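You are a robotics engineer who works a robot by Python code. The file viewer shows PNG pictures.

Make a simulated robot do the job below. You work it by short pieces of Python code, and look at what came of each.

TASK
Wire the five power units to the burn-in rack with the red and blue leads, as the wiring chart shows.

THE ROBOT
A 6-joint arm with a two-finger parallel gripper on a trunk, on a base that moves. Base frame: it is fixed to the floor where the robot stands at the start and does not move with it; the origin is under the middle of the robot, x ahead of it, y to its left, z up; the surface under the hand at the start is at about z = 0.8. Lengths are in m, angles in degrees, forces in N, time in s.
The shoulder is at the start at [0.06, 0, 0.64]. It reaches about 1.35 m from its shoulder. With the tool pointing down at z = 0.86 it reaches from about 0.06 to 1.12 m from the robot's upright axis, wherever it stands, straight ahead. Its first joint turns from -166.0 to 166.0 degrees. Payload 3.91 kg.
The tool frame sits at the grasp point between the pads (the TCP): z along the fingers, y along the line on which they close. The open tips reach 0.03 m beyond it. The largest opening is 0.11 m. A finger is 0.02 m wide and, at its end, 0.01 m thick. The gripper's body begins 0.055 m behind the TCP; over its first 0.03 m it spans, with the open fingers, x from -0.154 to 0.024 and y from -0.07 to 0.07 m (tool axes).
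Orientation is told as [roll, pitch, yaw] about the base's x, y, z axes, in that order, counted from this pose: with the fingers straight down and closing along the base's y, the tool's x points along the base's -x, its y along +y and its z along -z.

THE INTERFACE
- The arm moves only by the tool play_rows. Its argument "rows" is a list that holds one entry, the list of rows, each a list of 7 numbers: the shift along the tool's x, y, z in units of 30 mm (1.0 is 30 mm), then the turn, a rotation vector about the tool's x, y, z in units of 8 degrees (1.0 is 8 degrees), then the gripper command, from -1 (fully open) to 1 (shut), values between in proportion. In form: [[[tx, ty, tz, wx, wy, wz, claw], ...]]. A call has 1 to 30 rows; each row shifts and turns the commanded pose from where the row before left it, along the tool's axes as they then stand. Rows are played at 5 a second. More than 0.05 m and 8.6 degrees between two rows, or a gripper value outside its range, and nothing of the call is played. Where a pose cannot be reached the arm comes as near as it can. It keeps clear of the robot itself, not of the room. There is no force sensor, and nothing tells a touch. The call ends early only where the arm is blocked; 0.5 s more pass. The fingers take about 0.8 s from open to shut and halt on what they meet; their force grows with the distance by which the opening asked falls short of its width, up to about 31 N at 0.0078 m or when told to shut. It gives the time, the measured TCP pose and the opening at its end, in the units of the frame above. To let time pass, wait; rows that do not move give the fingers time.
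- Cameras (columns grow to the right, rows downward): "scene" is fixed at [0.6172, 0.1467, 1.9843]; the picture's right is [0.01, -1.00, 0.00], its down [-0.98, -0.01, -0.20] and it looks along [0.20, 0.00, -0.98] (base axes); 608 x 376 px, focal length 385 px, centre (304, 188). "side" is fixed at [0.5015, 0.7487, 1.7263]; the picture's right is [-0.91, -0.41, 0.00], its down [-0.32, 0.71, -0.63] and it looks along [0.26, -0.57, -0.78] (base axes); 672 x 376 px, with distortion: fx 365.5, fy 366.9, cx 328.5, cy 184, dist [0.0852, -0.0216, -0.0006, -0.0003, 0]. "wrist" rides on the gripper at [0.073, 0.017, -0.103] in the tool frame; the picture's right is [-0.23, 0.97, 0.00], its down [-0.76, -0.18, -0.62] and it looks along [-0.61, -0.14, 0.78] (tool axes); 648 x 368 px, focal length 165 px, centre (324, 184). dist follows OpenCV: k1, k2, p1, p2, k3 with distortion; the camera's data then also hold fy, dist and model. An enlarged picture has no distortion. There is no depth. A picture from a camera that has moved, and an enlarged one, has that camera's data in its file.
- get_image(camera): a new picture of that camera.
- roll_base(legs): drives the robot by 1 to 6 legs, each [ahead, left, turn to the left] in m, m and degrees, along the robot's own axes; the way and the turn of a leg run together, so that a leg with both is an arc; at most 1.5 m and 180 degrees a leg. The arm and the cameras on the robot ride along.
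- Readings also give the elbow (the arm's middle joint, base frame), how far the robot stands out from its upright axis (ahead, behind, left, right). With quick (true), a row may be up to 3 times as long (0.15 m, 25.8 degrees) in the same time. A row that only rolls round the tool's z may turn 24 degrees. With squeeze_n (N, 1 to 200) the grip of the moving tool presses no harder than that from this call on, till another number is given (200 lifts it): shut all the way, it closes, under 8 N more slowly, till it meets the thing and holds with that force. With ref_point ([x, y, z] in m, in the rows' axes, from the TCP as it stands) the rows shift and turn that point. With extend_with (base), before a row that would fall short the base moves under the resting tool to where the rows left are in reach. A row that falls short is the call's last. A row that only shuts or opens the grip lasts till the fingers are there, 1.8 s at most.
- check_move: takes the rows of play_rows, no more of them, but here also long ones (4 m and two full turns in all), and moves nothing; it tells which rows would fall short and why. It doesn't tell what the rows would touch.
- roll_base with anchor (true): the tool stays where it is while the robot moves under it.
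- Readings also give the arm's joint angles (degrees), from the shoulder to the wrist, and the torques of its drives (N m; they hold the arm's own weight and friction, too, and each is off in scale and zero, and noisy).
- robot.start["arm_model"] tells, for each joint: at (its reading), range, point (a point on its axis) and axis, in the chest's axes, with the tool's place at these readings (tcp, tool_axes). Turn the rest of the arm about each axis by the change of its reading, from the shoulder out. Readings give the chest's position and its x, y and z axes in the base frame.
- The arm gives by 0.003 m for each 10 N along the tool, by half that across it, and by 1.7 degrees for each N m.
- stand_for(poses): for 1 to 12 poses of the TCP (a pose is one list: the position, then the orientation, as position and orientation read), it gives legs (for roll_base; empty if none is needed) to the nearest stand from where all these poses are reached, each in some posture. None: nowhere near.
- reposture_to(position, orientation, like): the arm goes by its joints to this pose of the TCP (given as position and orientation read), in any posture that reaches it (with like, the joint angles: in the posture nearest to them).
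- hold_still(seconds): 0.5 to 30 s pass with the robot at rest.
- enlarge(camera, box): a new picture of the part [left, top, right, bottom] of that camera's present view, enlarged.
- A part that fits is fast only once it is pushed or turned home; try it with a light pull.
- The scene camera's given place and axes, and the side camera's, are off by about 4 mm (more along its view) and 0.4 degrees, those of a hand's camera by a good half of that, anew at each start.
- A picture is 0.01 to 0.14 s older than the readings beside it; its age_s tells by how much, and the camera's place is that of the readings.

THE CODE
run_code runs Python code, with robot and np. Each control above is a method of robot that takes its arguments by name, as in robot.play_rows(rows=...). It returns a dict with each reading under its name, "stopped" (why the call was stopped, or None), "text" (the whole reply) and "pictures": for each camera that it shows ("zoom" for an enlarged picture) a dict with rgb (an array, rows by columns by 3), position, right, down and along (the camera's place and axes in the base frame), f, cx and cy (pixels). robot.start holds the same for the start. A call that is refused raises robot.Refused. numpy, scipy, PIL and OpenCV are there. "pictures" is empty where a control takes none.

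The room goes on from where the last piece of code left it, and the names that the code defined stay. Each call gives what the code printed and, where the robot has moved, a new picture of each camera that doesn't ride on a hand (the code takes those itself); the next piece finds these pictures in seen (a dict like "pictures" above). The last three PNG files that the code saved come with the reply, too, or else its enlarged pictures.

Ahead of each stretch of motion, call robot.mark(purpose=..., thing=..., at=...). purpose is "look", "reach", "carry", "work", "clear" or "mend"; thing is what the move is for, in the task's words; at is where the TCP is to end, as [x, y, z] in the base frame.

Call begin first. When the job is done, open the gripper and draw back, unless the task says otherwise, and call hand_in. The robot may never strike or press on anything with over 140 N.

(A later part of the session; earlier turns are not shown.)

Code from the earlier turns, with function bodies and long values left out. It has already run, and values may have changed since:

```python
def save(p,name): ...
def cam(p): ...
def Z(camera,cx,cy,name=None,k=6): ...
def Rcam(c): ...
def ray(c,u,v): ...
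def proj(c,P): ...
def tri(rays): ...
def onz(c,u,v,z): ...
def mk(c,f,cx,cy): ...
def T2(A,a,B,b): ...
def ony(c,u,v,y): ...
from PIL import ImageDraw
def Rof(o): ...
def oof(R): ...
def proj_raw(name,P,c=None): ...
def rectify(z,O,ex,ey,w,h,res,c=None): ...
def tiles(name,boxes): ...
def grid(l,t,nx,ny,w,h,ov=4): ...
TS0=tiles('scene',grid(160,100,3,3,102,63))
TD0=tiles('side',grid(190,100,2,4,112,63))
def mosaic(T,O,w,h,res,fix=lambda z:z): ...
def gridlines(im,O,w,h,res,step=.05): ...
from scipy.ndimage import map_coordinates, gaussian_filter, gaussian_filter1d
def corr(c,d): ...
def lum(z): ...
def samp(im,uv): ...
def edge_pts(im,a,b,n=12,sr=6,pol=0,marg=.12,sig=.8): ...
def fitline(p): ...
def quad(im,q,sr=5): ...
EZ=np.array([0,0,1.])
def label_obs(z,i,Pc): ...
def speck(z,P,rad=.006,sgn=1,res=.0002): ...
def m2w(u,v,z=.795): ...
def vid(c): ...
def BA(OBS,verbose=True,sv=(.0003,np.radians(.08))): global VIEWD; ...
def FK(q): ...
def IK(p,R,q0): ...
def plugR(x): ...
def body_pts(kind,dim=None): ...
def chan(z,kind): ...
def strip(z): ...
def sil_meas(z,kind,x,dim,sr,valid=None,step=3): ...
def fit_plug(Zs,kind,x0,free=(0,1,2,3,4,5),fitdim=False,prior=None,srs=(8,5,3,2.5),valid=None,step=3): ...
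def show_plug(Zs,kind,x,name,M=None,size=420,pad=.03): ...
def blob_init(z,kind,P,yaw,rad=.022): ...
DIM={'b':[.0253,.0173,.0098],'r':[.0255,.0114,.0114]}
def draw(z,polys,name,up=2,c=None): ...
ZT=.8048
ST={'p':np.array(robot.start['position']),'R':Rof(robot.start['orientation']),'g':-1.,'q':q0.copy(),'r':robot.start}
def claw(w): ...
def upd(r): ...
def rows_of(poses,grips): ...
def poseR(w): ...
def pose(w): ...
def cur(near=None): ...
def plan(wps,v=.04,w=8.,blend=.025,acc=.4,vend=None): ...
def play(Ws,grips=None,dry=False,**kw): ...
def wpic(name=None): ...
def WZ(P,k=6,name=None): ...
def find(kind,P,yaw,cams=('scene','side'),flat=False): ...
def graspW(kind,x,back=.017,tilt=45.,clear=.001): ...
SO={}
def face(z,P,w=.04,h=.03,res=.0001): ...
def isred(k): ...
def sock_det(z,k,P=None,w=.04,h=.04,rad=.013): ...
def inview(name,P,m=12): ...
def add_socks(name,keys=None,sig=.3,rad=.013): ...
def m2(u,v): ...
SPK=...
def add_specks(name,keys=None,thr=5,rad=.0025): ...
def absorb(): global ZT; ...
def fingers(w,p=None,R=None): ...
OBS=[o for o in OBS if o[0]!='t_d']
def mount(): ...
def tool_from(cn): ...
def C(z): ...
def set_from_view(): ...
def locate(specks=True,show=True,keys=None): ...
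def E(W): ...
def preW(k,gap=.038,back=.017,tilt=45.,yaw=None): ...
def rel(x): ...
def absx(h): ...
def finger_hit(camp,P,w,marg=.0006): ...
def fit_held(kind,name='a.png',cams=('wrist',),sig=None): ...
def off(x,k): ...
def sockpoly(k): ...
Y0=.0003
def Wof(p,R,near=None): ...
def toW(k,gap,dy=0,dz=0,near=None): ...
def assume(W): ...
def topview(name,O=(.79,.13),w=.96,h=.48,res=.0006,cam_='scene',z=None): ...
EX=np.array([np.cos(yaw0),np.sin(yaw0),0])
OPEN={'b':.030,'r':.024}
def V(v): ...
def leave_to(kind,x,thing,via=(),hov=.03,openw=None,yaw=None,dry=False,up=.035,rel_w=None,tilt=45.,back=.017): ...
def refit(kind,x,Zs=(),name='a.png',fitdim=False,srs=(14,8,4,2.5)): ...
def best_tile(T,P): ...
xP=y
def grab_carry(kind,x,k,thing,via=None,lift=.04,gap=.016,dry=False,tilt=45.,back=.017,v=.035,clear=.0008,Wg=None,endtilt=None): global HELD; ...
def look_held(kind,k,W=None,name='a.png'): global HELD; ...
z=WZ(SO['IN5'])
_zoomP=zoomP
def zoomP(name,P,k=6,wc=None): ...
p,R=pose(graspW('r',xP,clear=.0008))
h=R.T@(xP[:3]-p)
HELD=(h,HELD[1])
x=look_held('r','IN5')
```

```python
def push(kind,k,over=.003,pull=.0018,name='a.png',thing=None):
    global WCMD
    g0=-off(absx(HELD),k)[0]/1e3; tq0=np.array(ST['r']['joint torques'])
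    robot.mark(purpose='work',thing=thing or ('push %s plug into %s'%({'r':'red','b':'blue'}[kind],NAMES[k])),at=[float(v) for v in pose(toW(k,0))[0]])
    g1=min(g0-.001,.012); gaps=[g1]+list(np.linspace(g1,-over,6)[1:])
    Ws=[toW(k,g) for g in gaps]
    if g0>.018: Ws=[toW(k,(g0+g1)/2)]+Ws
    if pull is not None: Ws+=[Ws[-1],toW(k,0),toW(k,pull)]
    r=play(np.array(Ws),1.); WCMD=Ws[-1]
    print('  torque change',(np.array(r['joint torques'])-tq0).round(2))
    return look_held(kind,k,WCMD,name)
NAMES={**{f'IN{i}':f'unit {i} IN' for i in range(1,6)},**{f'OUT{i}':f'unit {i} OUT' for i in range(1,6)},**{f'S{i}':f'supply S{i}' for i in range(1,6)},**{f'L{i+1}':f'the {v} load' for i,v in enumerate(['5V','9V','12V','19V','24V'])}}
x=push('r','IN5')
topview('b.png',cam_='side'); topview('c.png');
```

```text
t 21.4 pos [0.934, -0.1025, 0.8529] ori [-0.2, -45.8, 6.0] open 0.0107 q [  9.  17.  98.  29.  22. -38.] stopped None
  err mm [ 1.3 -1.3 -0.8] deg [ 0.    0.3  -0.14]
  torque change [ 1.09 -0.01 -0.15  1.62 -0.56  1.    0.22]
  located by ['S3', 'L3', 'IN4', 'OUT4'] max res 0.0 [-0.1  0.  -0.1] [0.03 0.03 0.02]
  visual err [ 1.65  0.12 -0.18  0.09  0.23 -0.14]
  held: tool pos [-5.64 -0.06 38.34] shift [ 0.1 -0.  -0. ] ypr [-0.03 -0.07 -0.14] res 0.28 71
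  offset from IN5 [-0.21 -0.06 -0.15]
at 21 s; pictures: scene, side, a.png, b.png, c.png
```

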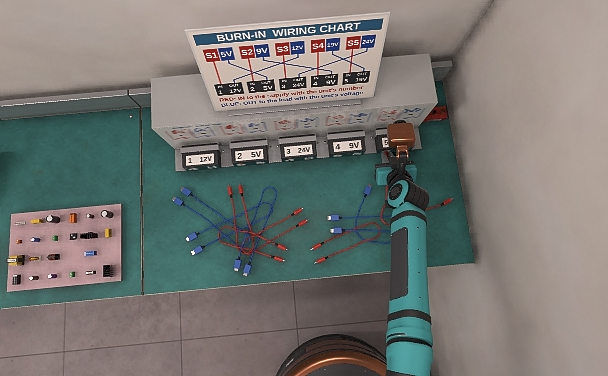

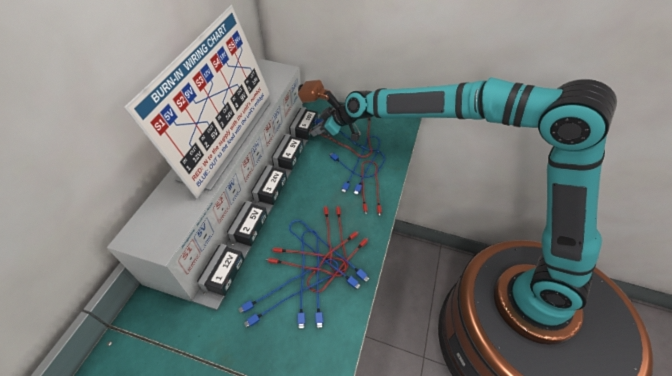

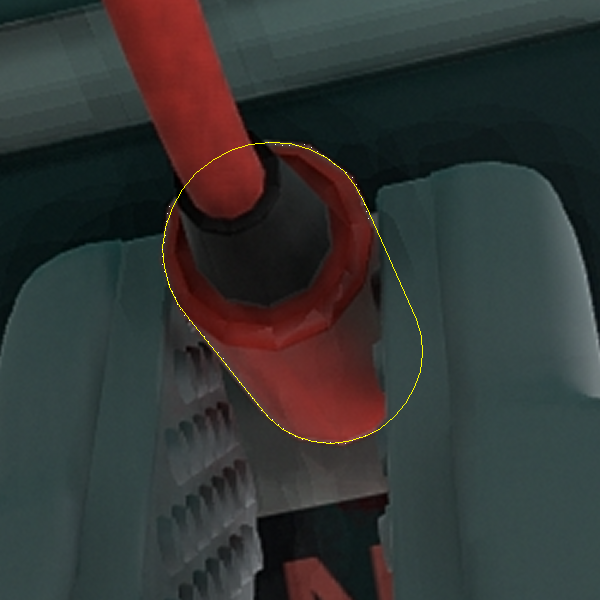

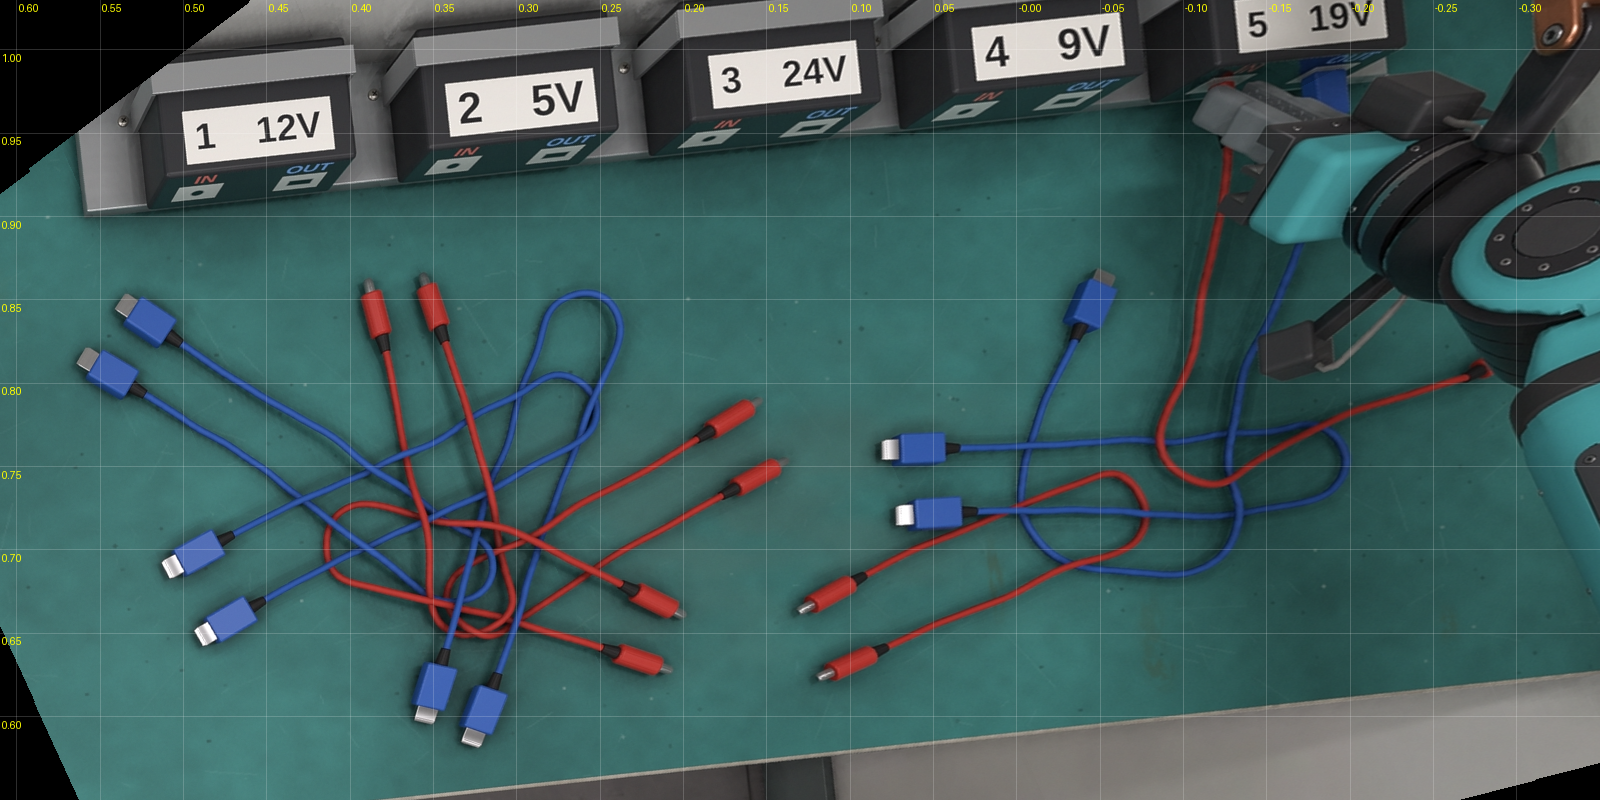

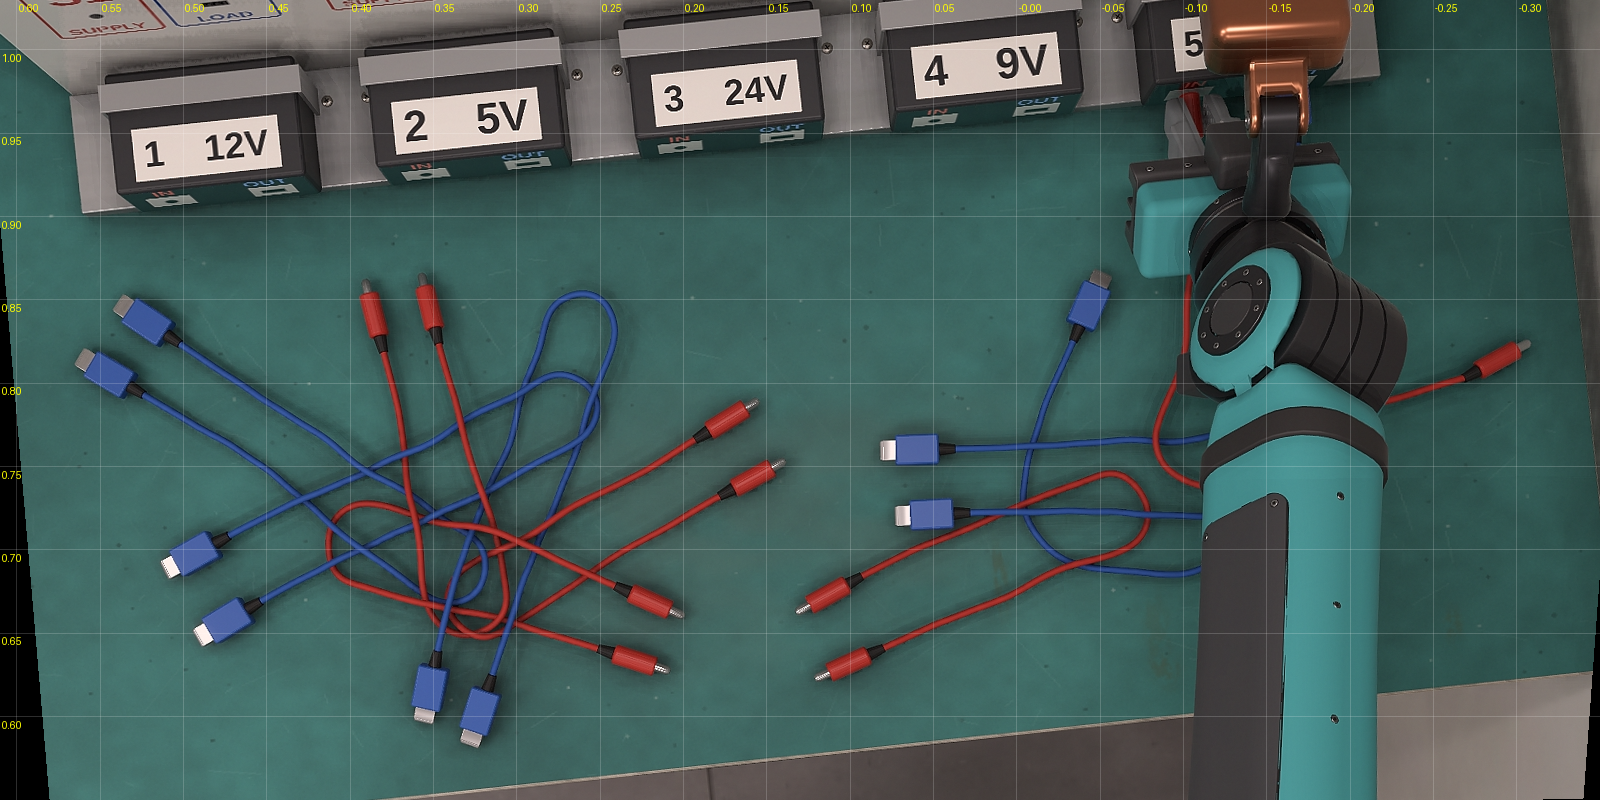

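```python
def fingerprint(W,w):
    p,R=pose(W); out=[]
    for s in(1,-1):
        a=np.array([[.01,s*w/2,.022],[.01,s*(w/2+.01),.022],[.002,s*(w/2+.01),.03],[.002,s*w/2,.03],[.01,s*w/2,.022]])
        out+= [p+a@R.T, p+np.array([[.01,s*w/2,.03],[.01,s*(w/2+.01),.03]])@R.T]
    return out
def topzoom(P,name,polys=(),cam_='scene',w=.16,h=.12,res=.00016,z=None):
    O=np.array([P[0],P[1],ZT+.003 if z is None else z]); zz=zoomP(cam_,O,wc=ST['wc']); im=mosaic([zz],O,w,h,res,C); I=gridlines(im,O,w,h,res,.02); d=ImageDraw.Draw(I)
    for Q in polys: d.line([((O[1]+w/2-q[1])/res,(O[0]+h/2-q[0])/res) for q in Q],fill=(255,255,0))
    if name: I.save(name)
    return I
xa,Za,_=find('b',(.76,.06),91); xb,Zb,_=find('b',(.72,.052),92)
topzoom((.725,.05),'a.png',fingerprint(graspW('b',xb),.023)+fingerprint(graspW('b',xa),.026))
topzoom((.725,.05),'b.png',cam_='side');
```

```text
b [0.7597 0.0725 0.8058] [91.7  0.8 -2.8] res 0.15 92
b [0.7205 0.0639 0.807 ] [93.   2.6 -2.1] res 0.12 93
at 21 s; pictures: a.png, b.png
```

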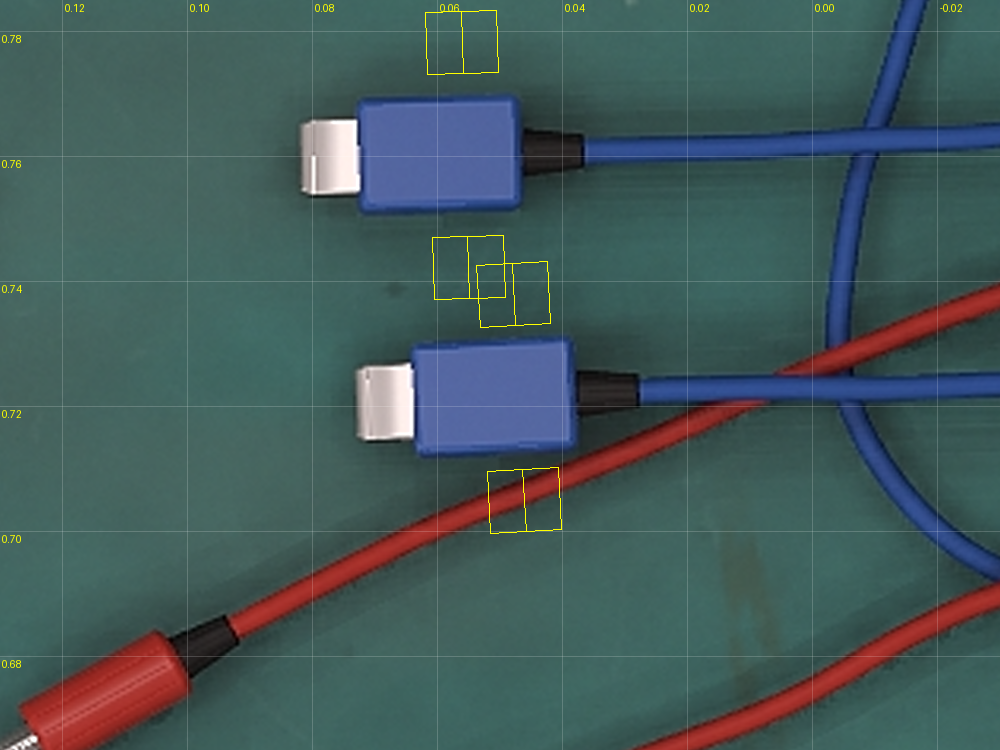

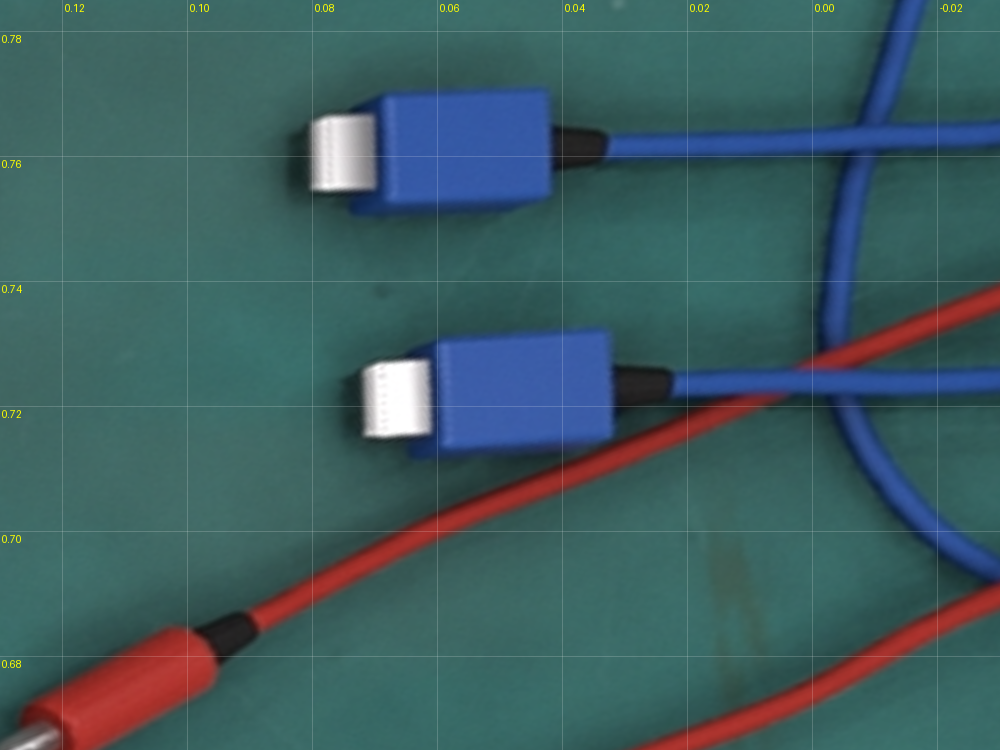

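```python
from scipy.ndimage import maximum_filter, binary_dilation
Ot=[.79,.13,ZT]; res=.0004
def feat(T):
    im=mosaic(T,Ot,.96,.48,res,C).astype(float); g=im.mean(2); d=gaussian_filter(g,1.75)-gaussian_filter(g,6)
    ok=(im[...,1]>im[...,0]+12)&(im[...,1]>im[...,2]-6); ok=gaussian_filter(ok.astype(float),1)>.3
    return d,~binary_dilation(~ok,iterations=22)
d1,m1=feat(TS0); d2,m2_=feat(TD0); n=0
for sg in(1,-1):
    s=np.minimum(sg*d1,sg*d2)*(m1&m2_); pk=np.argwhere((s==maximum_filter(s,41))&(s>6.5))
    for v,u in pk:
        P=np.array([Ot[0]+.24-(v+.5)*res,Ot[1]+.48-(u+.5)*res,ZT])
        if (P-SO['IN3'])@EX>-.015 or min(np.linalg.norm(P-q[0]) for q in SPK.values())<.012: continue
        a=speck(best_tile(TS0,P),P,rad=.001,sgn=sg); b=speck(best_tile(TD0,P),P,rad=.001,sgn=sg)
        if a is None or b is None or np.linalg.norm(a[2]-b[2])>.0003: continue
        k='z%d'%n; n+=1; SPK[k]=((a[2]+b[2])/2,sg)
        OBS.append(('t_'+k,strip(best_tile(TS0,P)),a[0],.5)); OBS.append(('t_'+k,strip(best_tile(TD0,P)),b[0],.5))
print(n,[tuple(v[0][:2].round(2).tolist()) for k,v in SPK.items()])
def add_specks(name,keys=None,thr=5,rad=.0025,nmax=8):
    got=[]; cp=ST['wc']['position']
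    for k in sorted(keys or SPK,key=lambda k:np.linalg.norm(SPK[k][0]-cp-ST['wc']['along']*.1)):
        P,sg=SPK[k]
        if not inview(name,P,25) or (cp[2]-ZT)/np.linalg.norm(P-cp)<.2: continue
        z=zoomP(name,P,wc=ST['wc']); s=speck(z,P,rad=rad,sgn=sg)
        if s is None or s[1]<thr or s[1]>35 or np.linalg.norm(s[2]-P)>rad*1.1: continue
        im,_=rectify(z,P,[0,-1,0],[-1,0,0],.012,.012,.0004,C(z)); im=im.astype(float)
        if ((im[...,1]>im[...,0]+5)&(im[...,1]>im[...,2]-8)).mean()<.95: continue
        OBS.append(('t_'+k,strip(z),s[0],.5)); got.append(k)
        if len(got)>=nmax: break
    return got
def leave_to(kind,x,thing,via=(),hov=.03,openw=None,yaw=None,dry=False,up=.035,rel_w=None,tilt=45.,back=.017,Wg=None):
    if Wg is None: Wg=graspW(kind,x,tilt=tilt,back=back)
    if yaw is not None: Wg[3]=(Wg[3]-yaw+180)%360-180+yaw
    Wh=Wg+V(EZ*hov); assume(WCMD); W0=WCMD+V(EX*.001); W1=W0+V(EZ*up-EX*.012)
    via=[np.array(v,float) for v in via]
    Ws=plan([W1]+via+[Wh+V(EZ*.012),Wh])
    w0=rel_w or ST['r']['opening']+.012; w1=openw or OPEN[kind]
    if abs(w0-w1)<.0035: w0=w1
    if dry: return play(Ws,dry=True)
    robot.mark(purpose='clear',thing='seated plug',at=[float(v) for v in pose(W1)[0]])
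    play([W0,W0],[1.,claw(w0)]); assume(W0)
    robot.mark(purpose='reach',thing=thing,at=[float(v) for v in pose(Wg)[0]])
    play(Ws,[claw(w0) if i<3 else claw(w1) for i in range(len(Ws))])
    locate(); print('  visual err',E(Wh))
xP,ZP=xb,Zb
leave_to('b',xP,'',dry=True)
leave_to('b',xP,'blue lead plug for unit 3 OUT',openw=.025)
xP=refit('b',xP,ZP); wpic('b.png');
```

```text
43 [(0.9, -0.22), (0.98, -0.25), (0.79, -0.2), (0.85, 0.13), (0.94, -0.26), (0.87, -0.24), (0.83, 0.09), (0.82, 0.02), (0.91, 0.01), (0.87, -0.1), (0.85, 0.19), (0.89, 0.37), (0.87, 0.49), (0.85, 0.33), (0.84, -0.28), (0.8, 0.11), (0.8, 0.43), (0.79, 0.47), (0.79, 0.03), (0.73, -0.31), (0.71, -0.26), (0.68, -0.19), (0.67, 0.43), (0.62, 0.27), (0.97, -0.3), (0.91, 0.03), (0.9, 0.04), (0.89, 0.21), (0.89, -0.11), (0.88, 0.34), (0.86, -0.21), (0.86, 0.09), (0.84, 0.41), (0.84, 0.01), (0.83, 0.54), (0.83, 0.15), (0.83, 0.32), (0.83, 0.1), (0.82, -0.12), (0.82, 0.36), (0.79, 0.04), (0.79, -0.18), (0.77, 0.44), (0.76, 0.56), (0.74, -0.28), (0.71, 0.51), (0.7, -0.21), (0.68, -0.28), (0.68, -0.07), (0.66, -0.07), (0.63, -0.02), (0.63, 0.5), (0.6, -0.04), (0.59, 0.48)]
14 rows; qmin [   9.   12.   98.   27.   24. -118.] qmax [ 13.  17. 105.  51.  80. -36.] max step [ 1.  2.  2.  9.  5. 14.]
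every row is in reach
t 22.1 pos [0.9325, -0.1022, 0.852] ori [0.0, -45.5, 5.9] open 0.0254 q [  9.  17.  98.  29.  23. -38.] stopped None
  err mm [-1.3 -1.1 -1.7] deg [0.05 0.   0.  ]
t 25.5 pos [0.7223, 0.0324, 0.8596] ori [0.0, -44.9, 93.0] open 0.0254 q [  10.   12.  105.   44.   80. -118.] stopped None
  err mm [ 0.2 -0.5 -0.6] deg [ 0.03 -0.1   0.  ]
  located by ['IN2', 'OUT2', 'IN3', 'OUT3', 'L3', 'IN4', 'S4', 't_z7', 't_o', 't_z22', 't_z4', 't_n', 't_z26', 't_z20', 't_k'] max res 0.5 [ 0.6 -0.9  0.5] [-0.03  0.01 -0.1 ]
  visual err [-1.32  0.29  0.4  -0.02 -0.07 -0.05]
  plug [0.7205 0.0638 0.8059] [92.6  5.7  0.1] moved [-0.  -0.2 -1.1] res 0.18 231
at 25 s; pictures: scene, side, a.png, b.png
```

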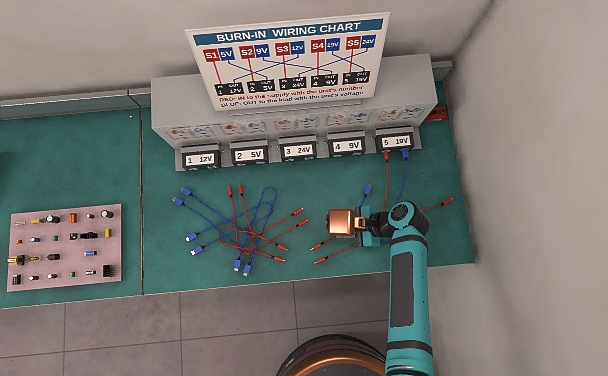

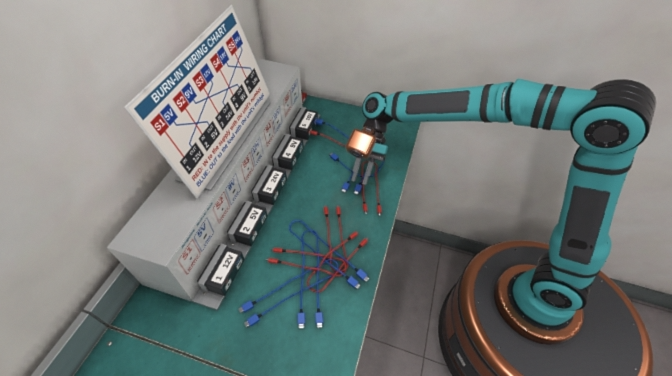

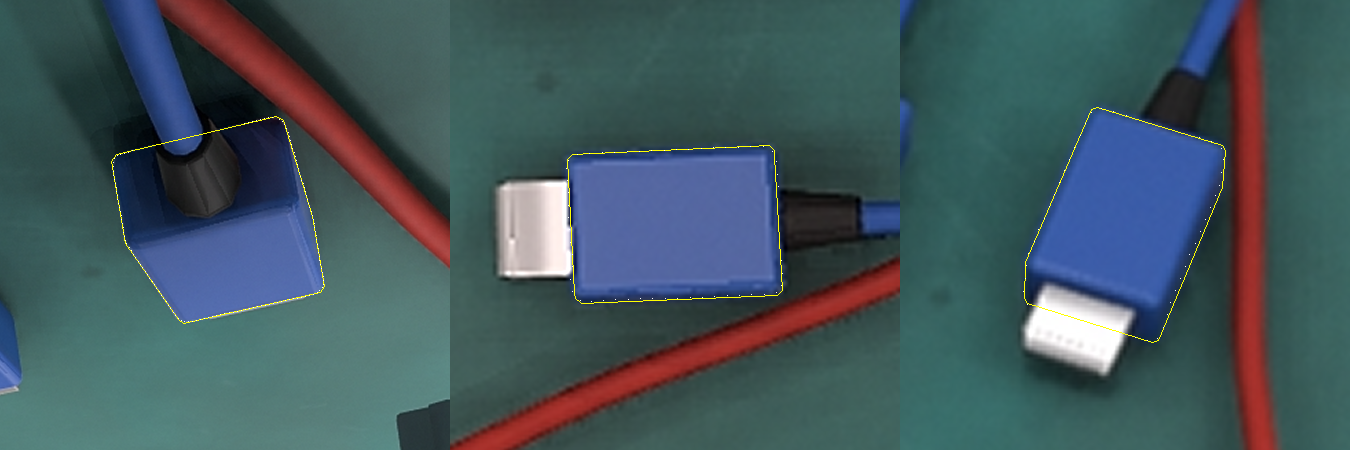

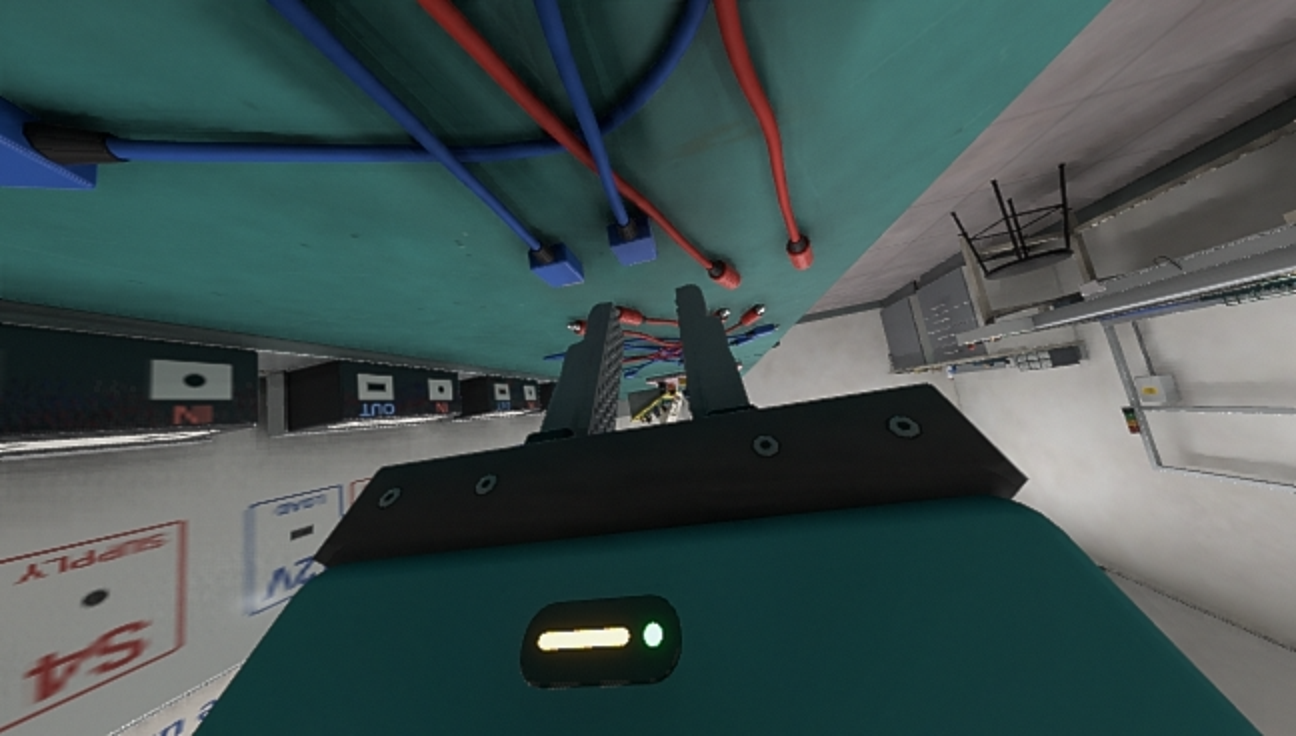

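```python
x=grab_carry('b',xP,'OUT3','blue lead plug to unit 3 OUT',tilt=41,clear=.0036,gap=.017,lift=.035,via=[[.82,.10,.855,45,43,0]])
topview('b.png',cam_='side');
```

```text
t 27.5 pos [0.7216, 0.0319, 0.833] ori [0.5, -41.3, 92.3] open 0.0169 q [   9.   12.  106.   42.   76. -117.] stopped None
  err mm [-0.4 -2.3 -0.7] deg [0.03 0.3  0.38]
t 31.6 pos [0.8906, 0.1318, 0.853] ori [-0.3, -46.5, 6.4] open 0.0169 q [-10.  13. 104. -10.  16.  12.] stopped None
  err mm [-1.1 -3.6 -2.7] deg [ 0.13 -0.17 -0.21]
  located by ['L1', 'IN2', 'OUT2', 'S2', 'IN3', 'IN4', 'OUT4'] max res 0.2 [ 0.5 -0.1  0.8] [ 0.01 -0.06 -0.03]
  visual err [ 0.32 -2.34 -2.17  0.09 -0.11 -0.25]
  held: tool pos [-4.61  0.04 39.79] shift [-0.6 -0.3 -0.5] ypr [ 0.31 -0.49  0.62] res 0.15 104
  offset from OUT3 [-16.9   -2.6   -1.43]
at 32 s; pictures: scene, side, a.png, b.png
```

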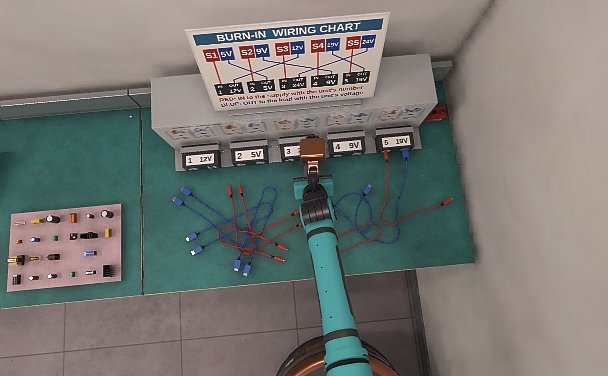

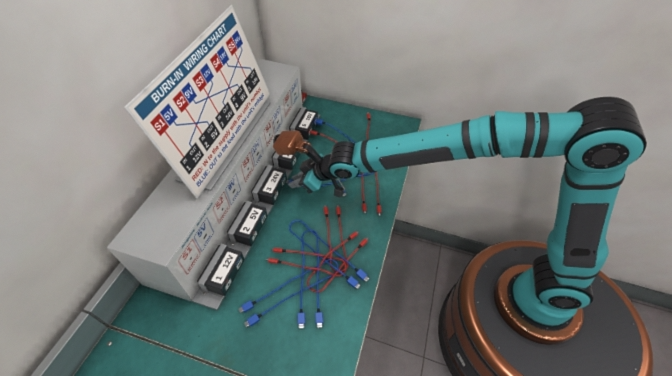

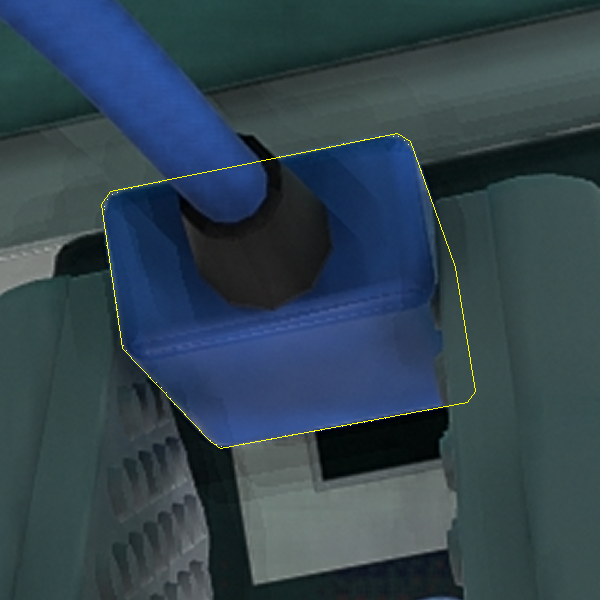

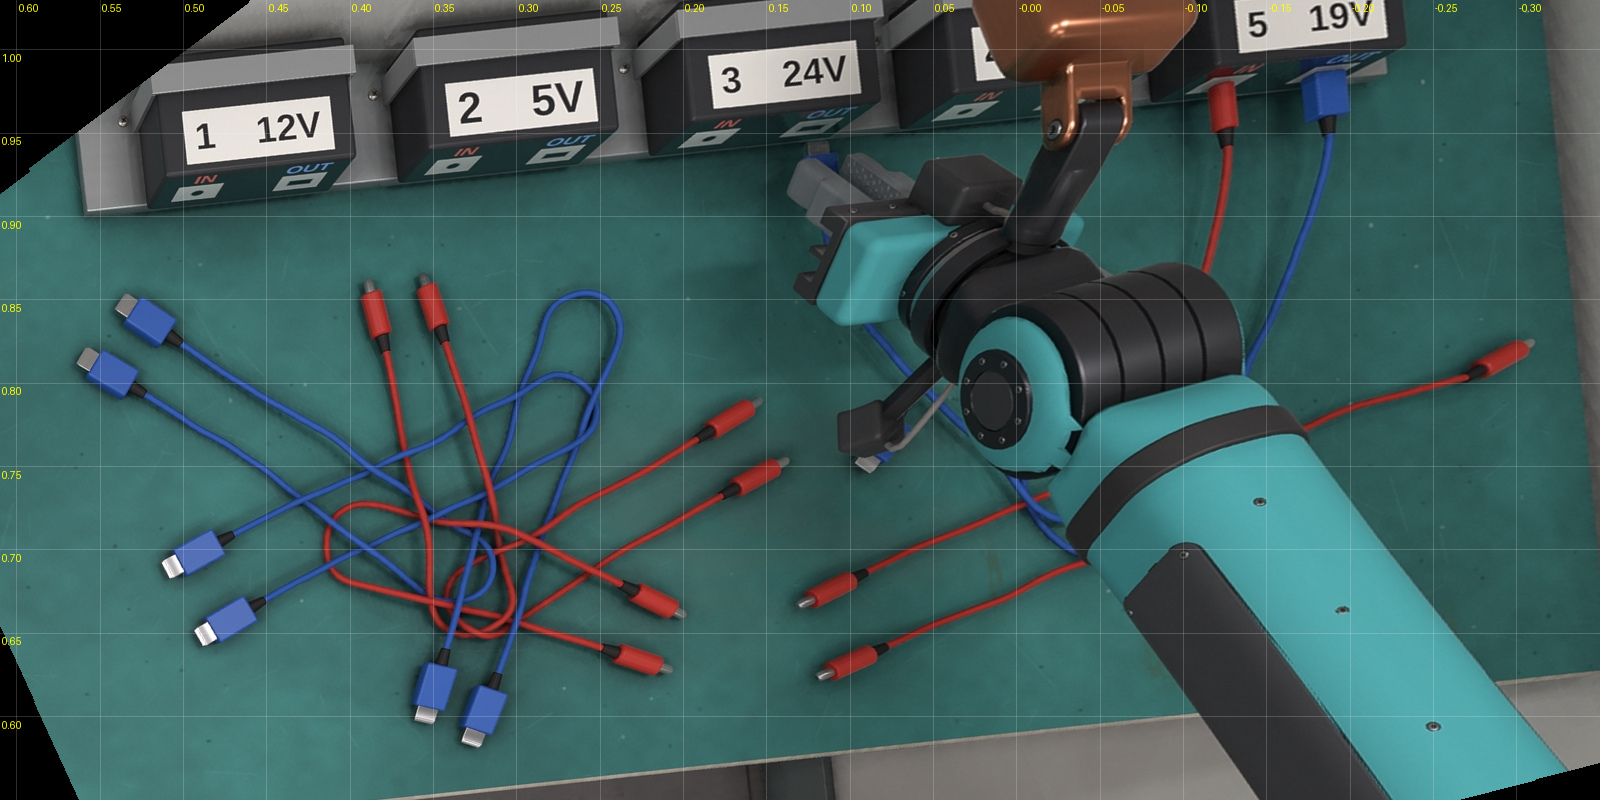

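```python
x=push('b','OUT3')
topview('c.png');
```

```text
t 33.5 pos [0.909, 0.138, 0.8552] ori [-0.9, -46.1, 6.5] open 0.0169 q [-10.  15. 101. -12.  18.  14.] stopped None
  err mm [ 2.1  0.4 -0. ] deg [0.02 0.03 0.25]
  torque change [ 1.14 -0.84  0.01  0.23  0.18  0.65 -0.09]
  located by ['L1', 'IN2', 'OUT2', 'S2', 'IN3', 'IN4', 'OUT4', 'L5'] max res 0.2 [ 1.4  0.1 -0.9] [0.08 0.03 0.01]
  visual err [ 1.57  0.23  0.27 -0.19 -0.16  0.13]
  held: tool pos [-4.57  0.08 39.75] shift [ 0.  0. -0.] ypr [-0.13  0.18 -0.02] res 0.09 104
  offset from OUT3 [-0.27  0.05  0.21]
at 34 s; pictures: scene, side, a.png, c.png
```

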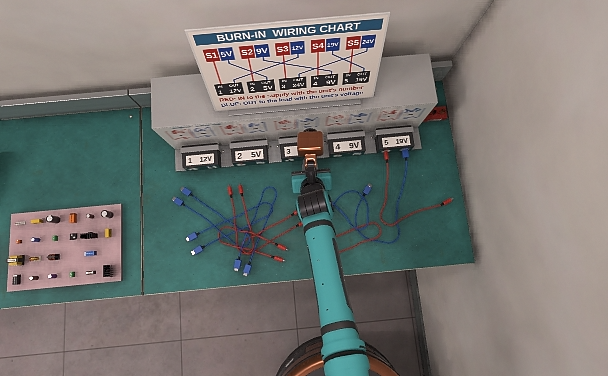

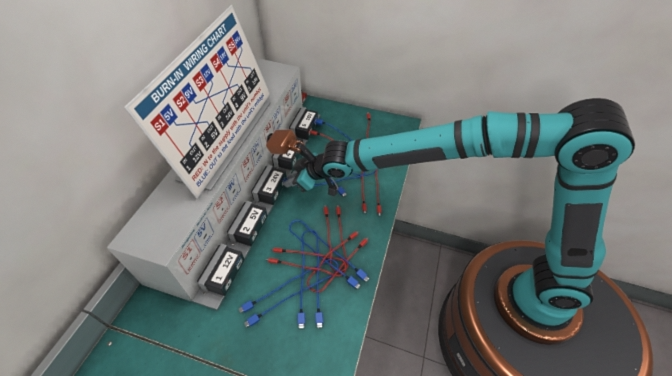

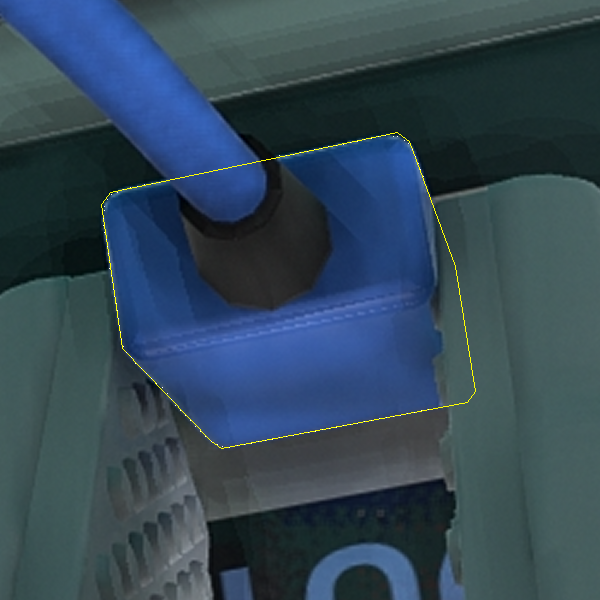

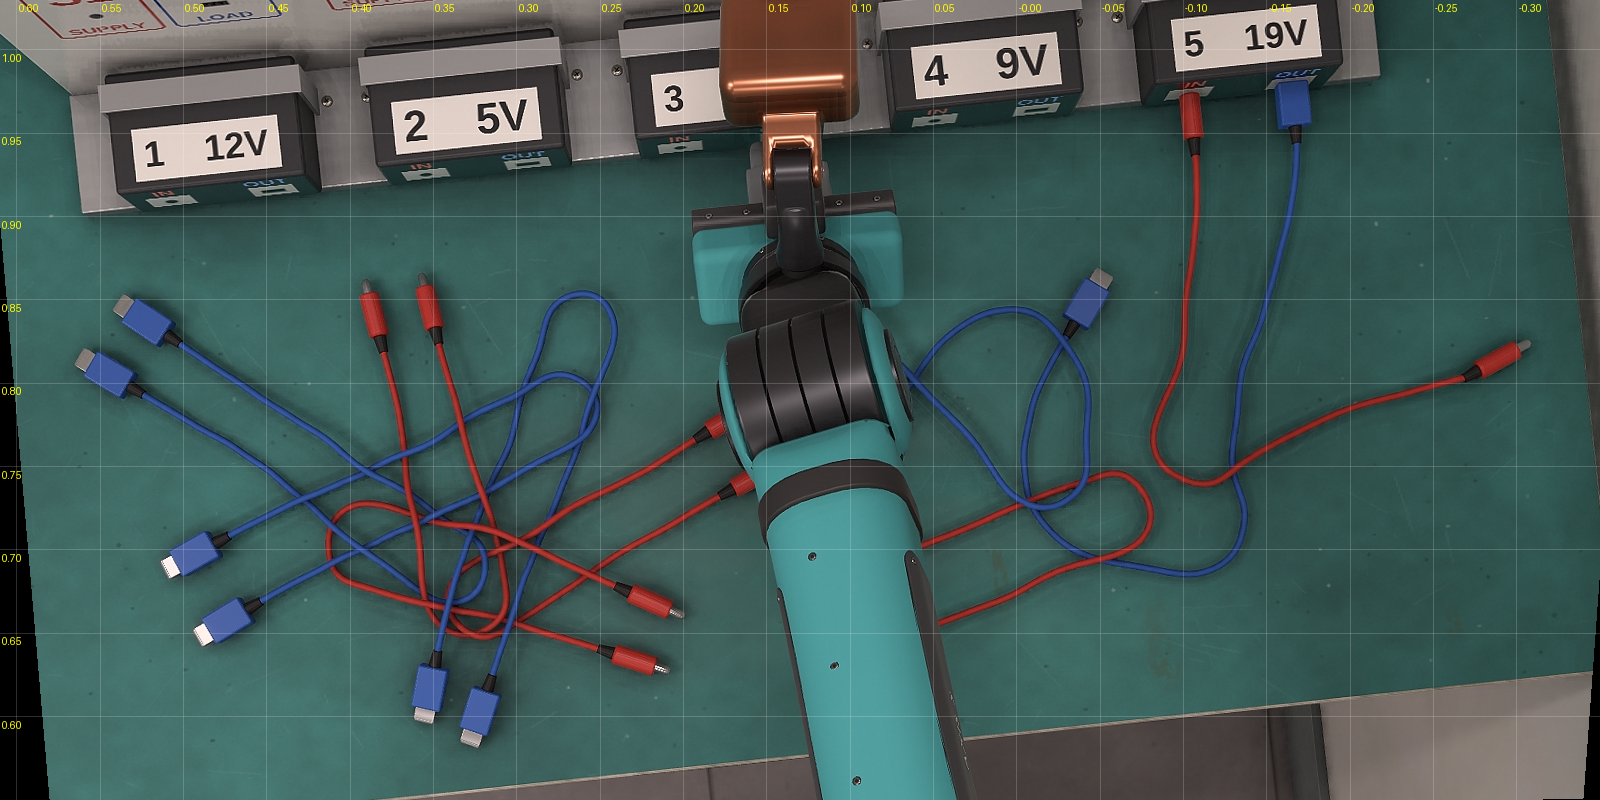

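```python
xP,ZP,_=find('r',(.633,.10),115,cams=('side',),flat=True)
leave_to('r',xP,'red lead plug for unit 4 IN')
xP=refit('r',xP,ZP); topview('b.png');
```

```text
r [0.6265 0.1128 0.8068] [114.4  -0.    0. ] res 0.25 38
t 34.2 pos [0.9075, 0.1375, 0.8544] ori [-1.0, -46.1, 6.4] open 0.029 q [-10.  15. 102. -12.  18.  14.] stopped None
  err mm [-0.4 -0.3 -0.8] deg [-0.15  0.03  0.18]
t 38.1 pos [0.6393, 0.0844, 0.8596] ori [-0.1, -45.4, 114.5] open 0.024 q [   4.    8.  109.   39.   88. -129.] stopped None
  err mm [-0.1  0.1 -0.5] deg [ 0.04  0.4  -0.07]
  located by ['IN1', 'OUT1', 'S1', 'L1', 'IN2', 'OUT2', 'S2', 'L2', 't_z4', 't_a', 't_z16', 't_z25'] max res 0.3 [ 0.4 -0.8 -1. ] [-0.06 -0.03 -0.17]
  visual err [-0.57  1.27  0.84 -0.1   0.34 -0.14]
  plug [0.6268 0.1128 0.8069] [114.3   0.2   0. ] moved [ 0.3 -0.   0. ] res 0.17 159
at 38 s; pictures: scene, side, a.png, b.png
```

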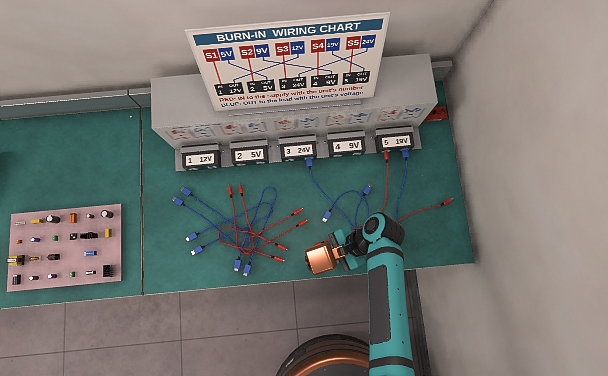

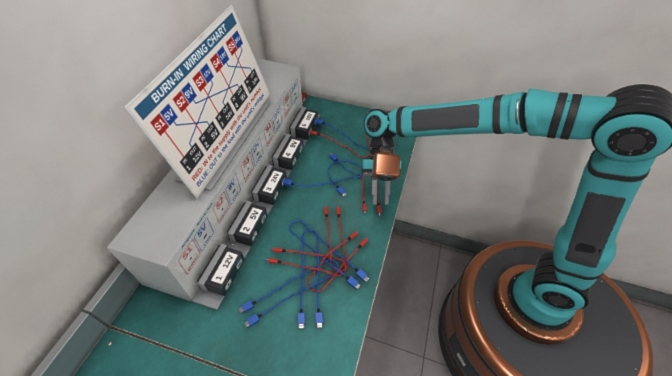

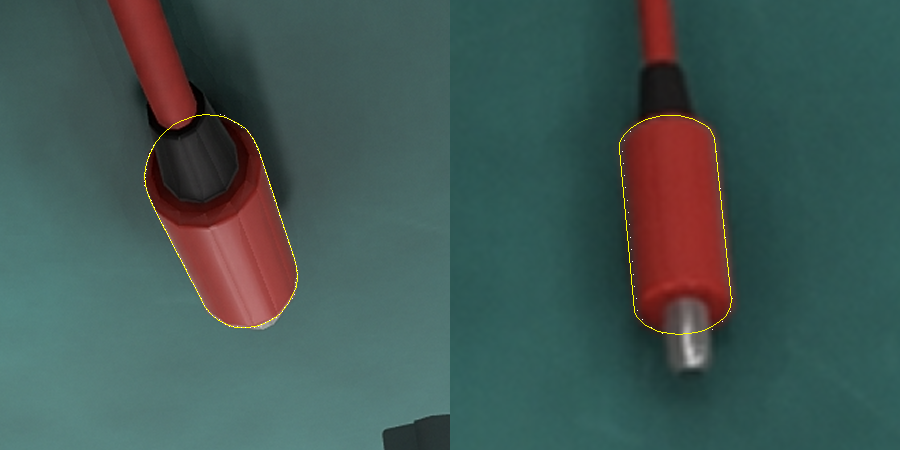

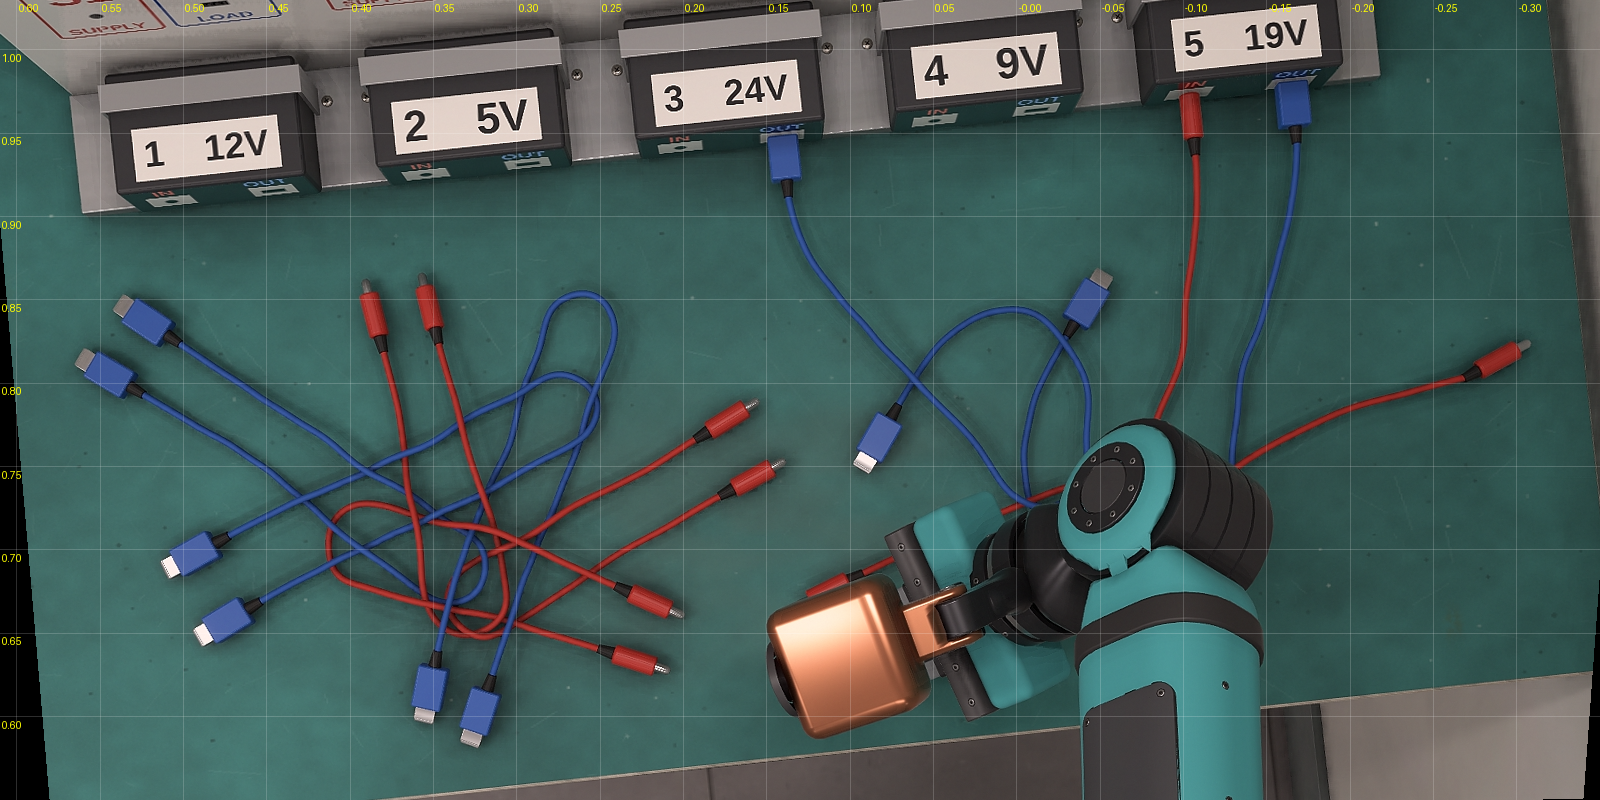

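```python
x=grab_carry('r',xP,'IN4','red lead plug to unit 4 IN',gap=.017,lift=.045,via=[[.78,.07,.875,55,45,0]])
draw(WZ(SO['IN4']),[sockpoly('IN4')],'b.png');
```

```text
t 39.5 pos [0.6388, 0.0833, 0.8297] ori [0.5, -44.9, 114.0] open 0.01 q [   4.   10.  111.   38.   86. -131.] stopped None
  err mm [-0.9 -1.2 -0.3] deg [ 0.02 -0.1   0.35]
t 43.5 pos [0.903, 0.0462, 0.8539] ori [-0.1, -45.1, 6.4] open 0.0106 q [ -2.  14. 103.   8.  18. -11.] stopped None
  err mm [ 1.   0.3 -0.1] deg [ 0.28 -0.08 -0.07]
  located by ['OUT2', 'S2', 'L2', 'IN3', 'OUT4'] max res 0.1 [-0.6  0.1 -1.1] [ 0.01 -0.03 -0.07]
  visual err [ 1.67  1.55 -0.02  0.27  0.11 -0.12]
  held: tool pos [-5.54  0.11 38.49] shift [ 0.1 -0.2  0.1] ypr [ 0.94 -0.43 -0.12] res 0.37 72
  offset from IN4 [-15.19   1.26  -0.16]
at 44 s; pictures: scene, side, a.png, b.png
```

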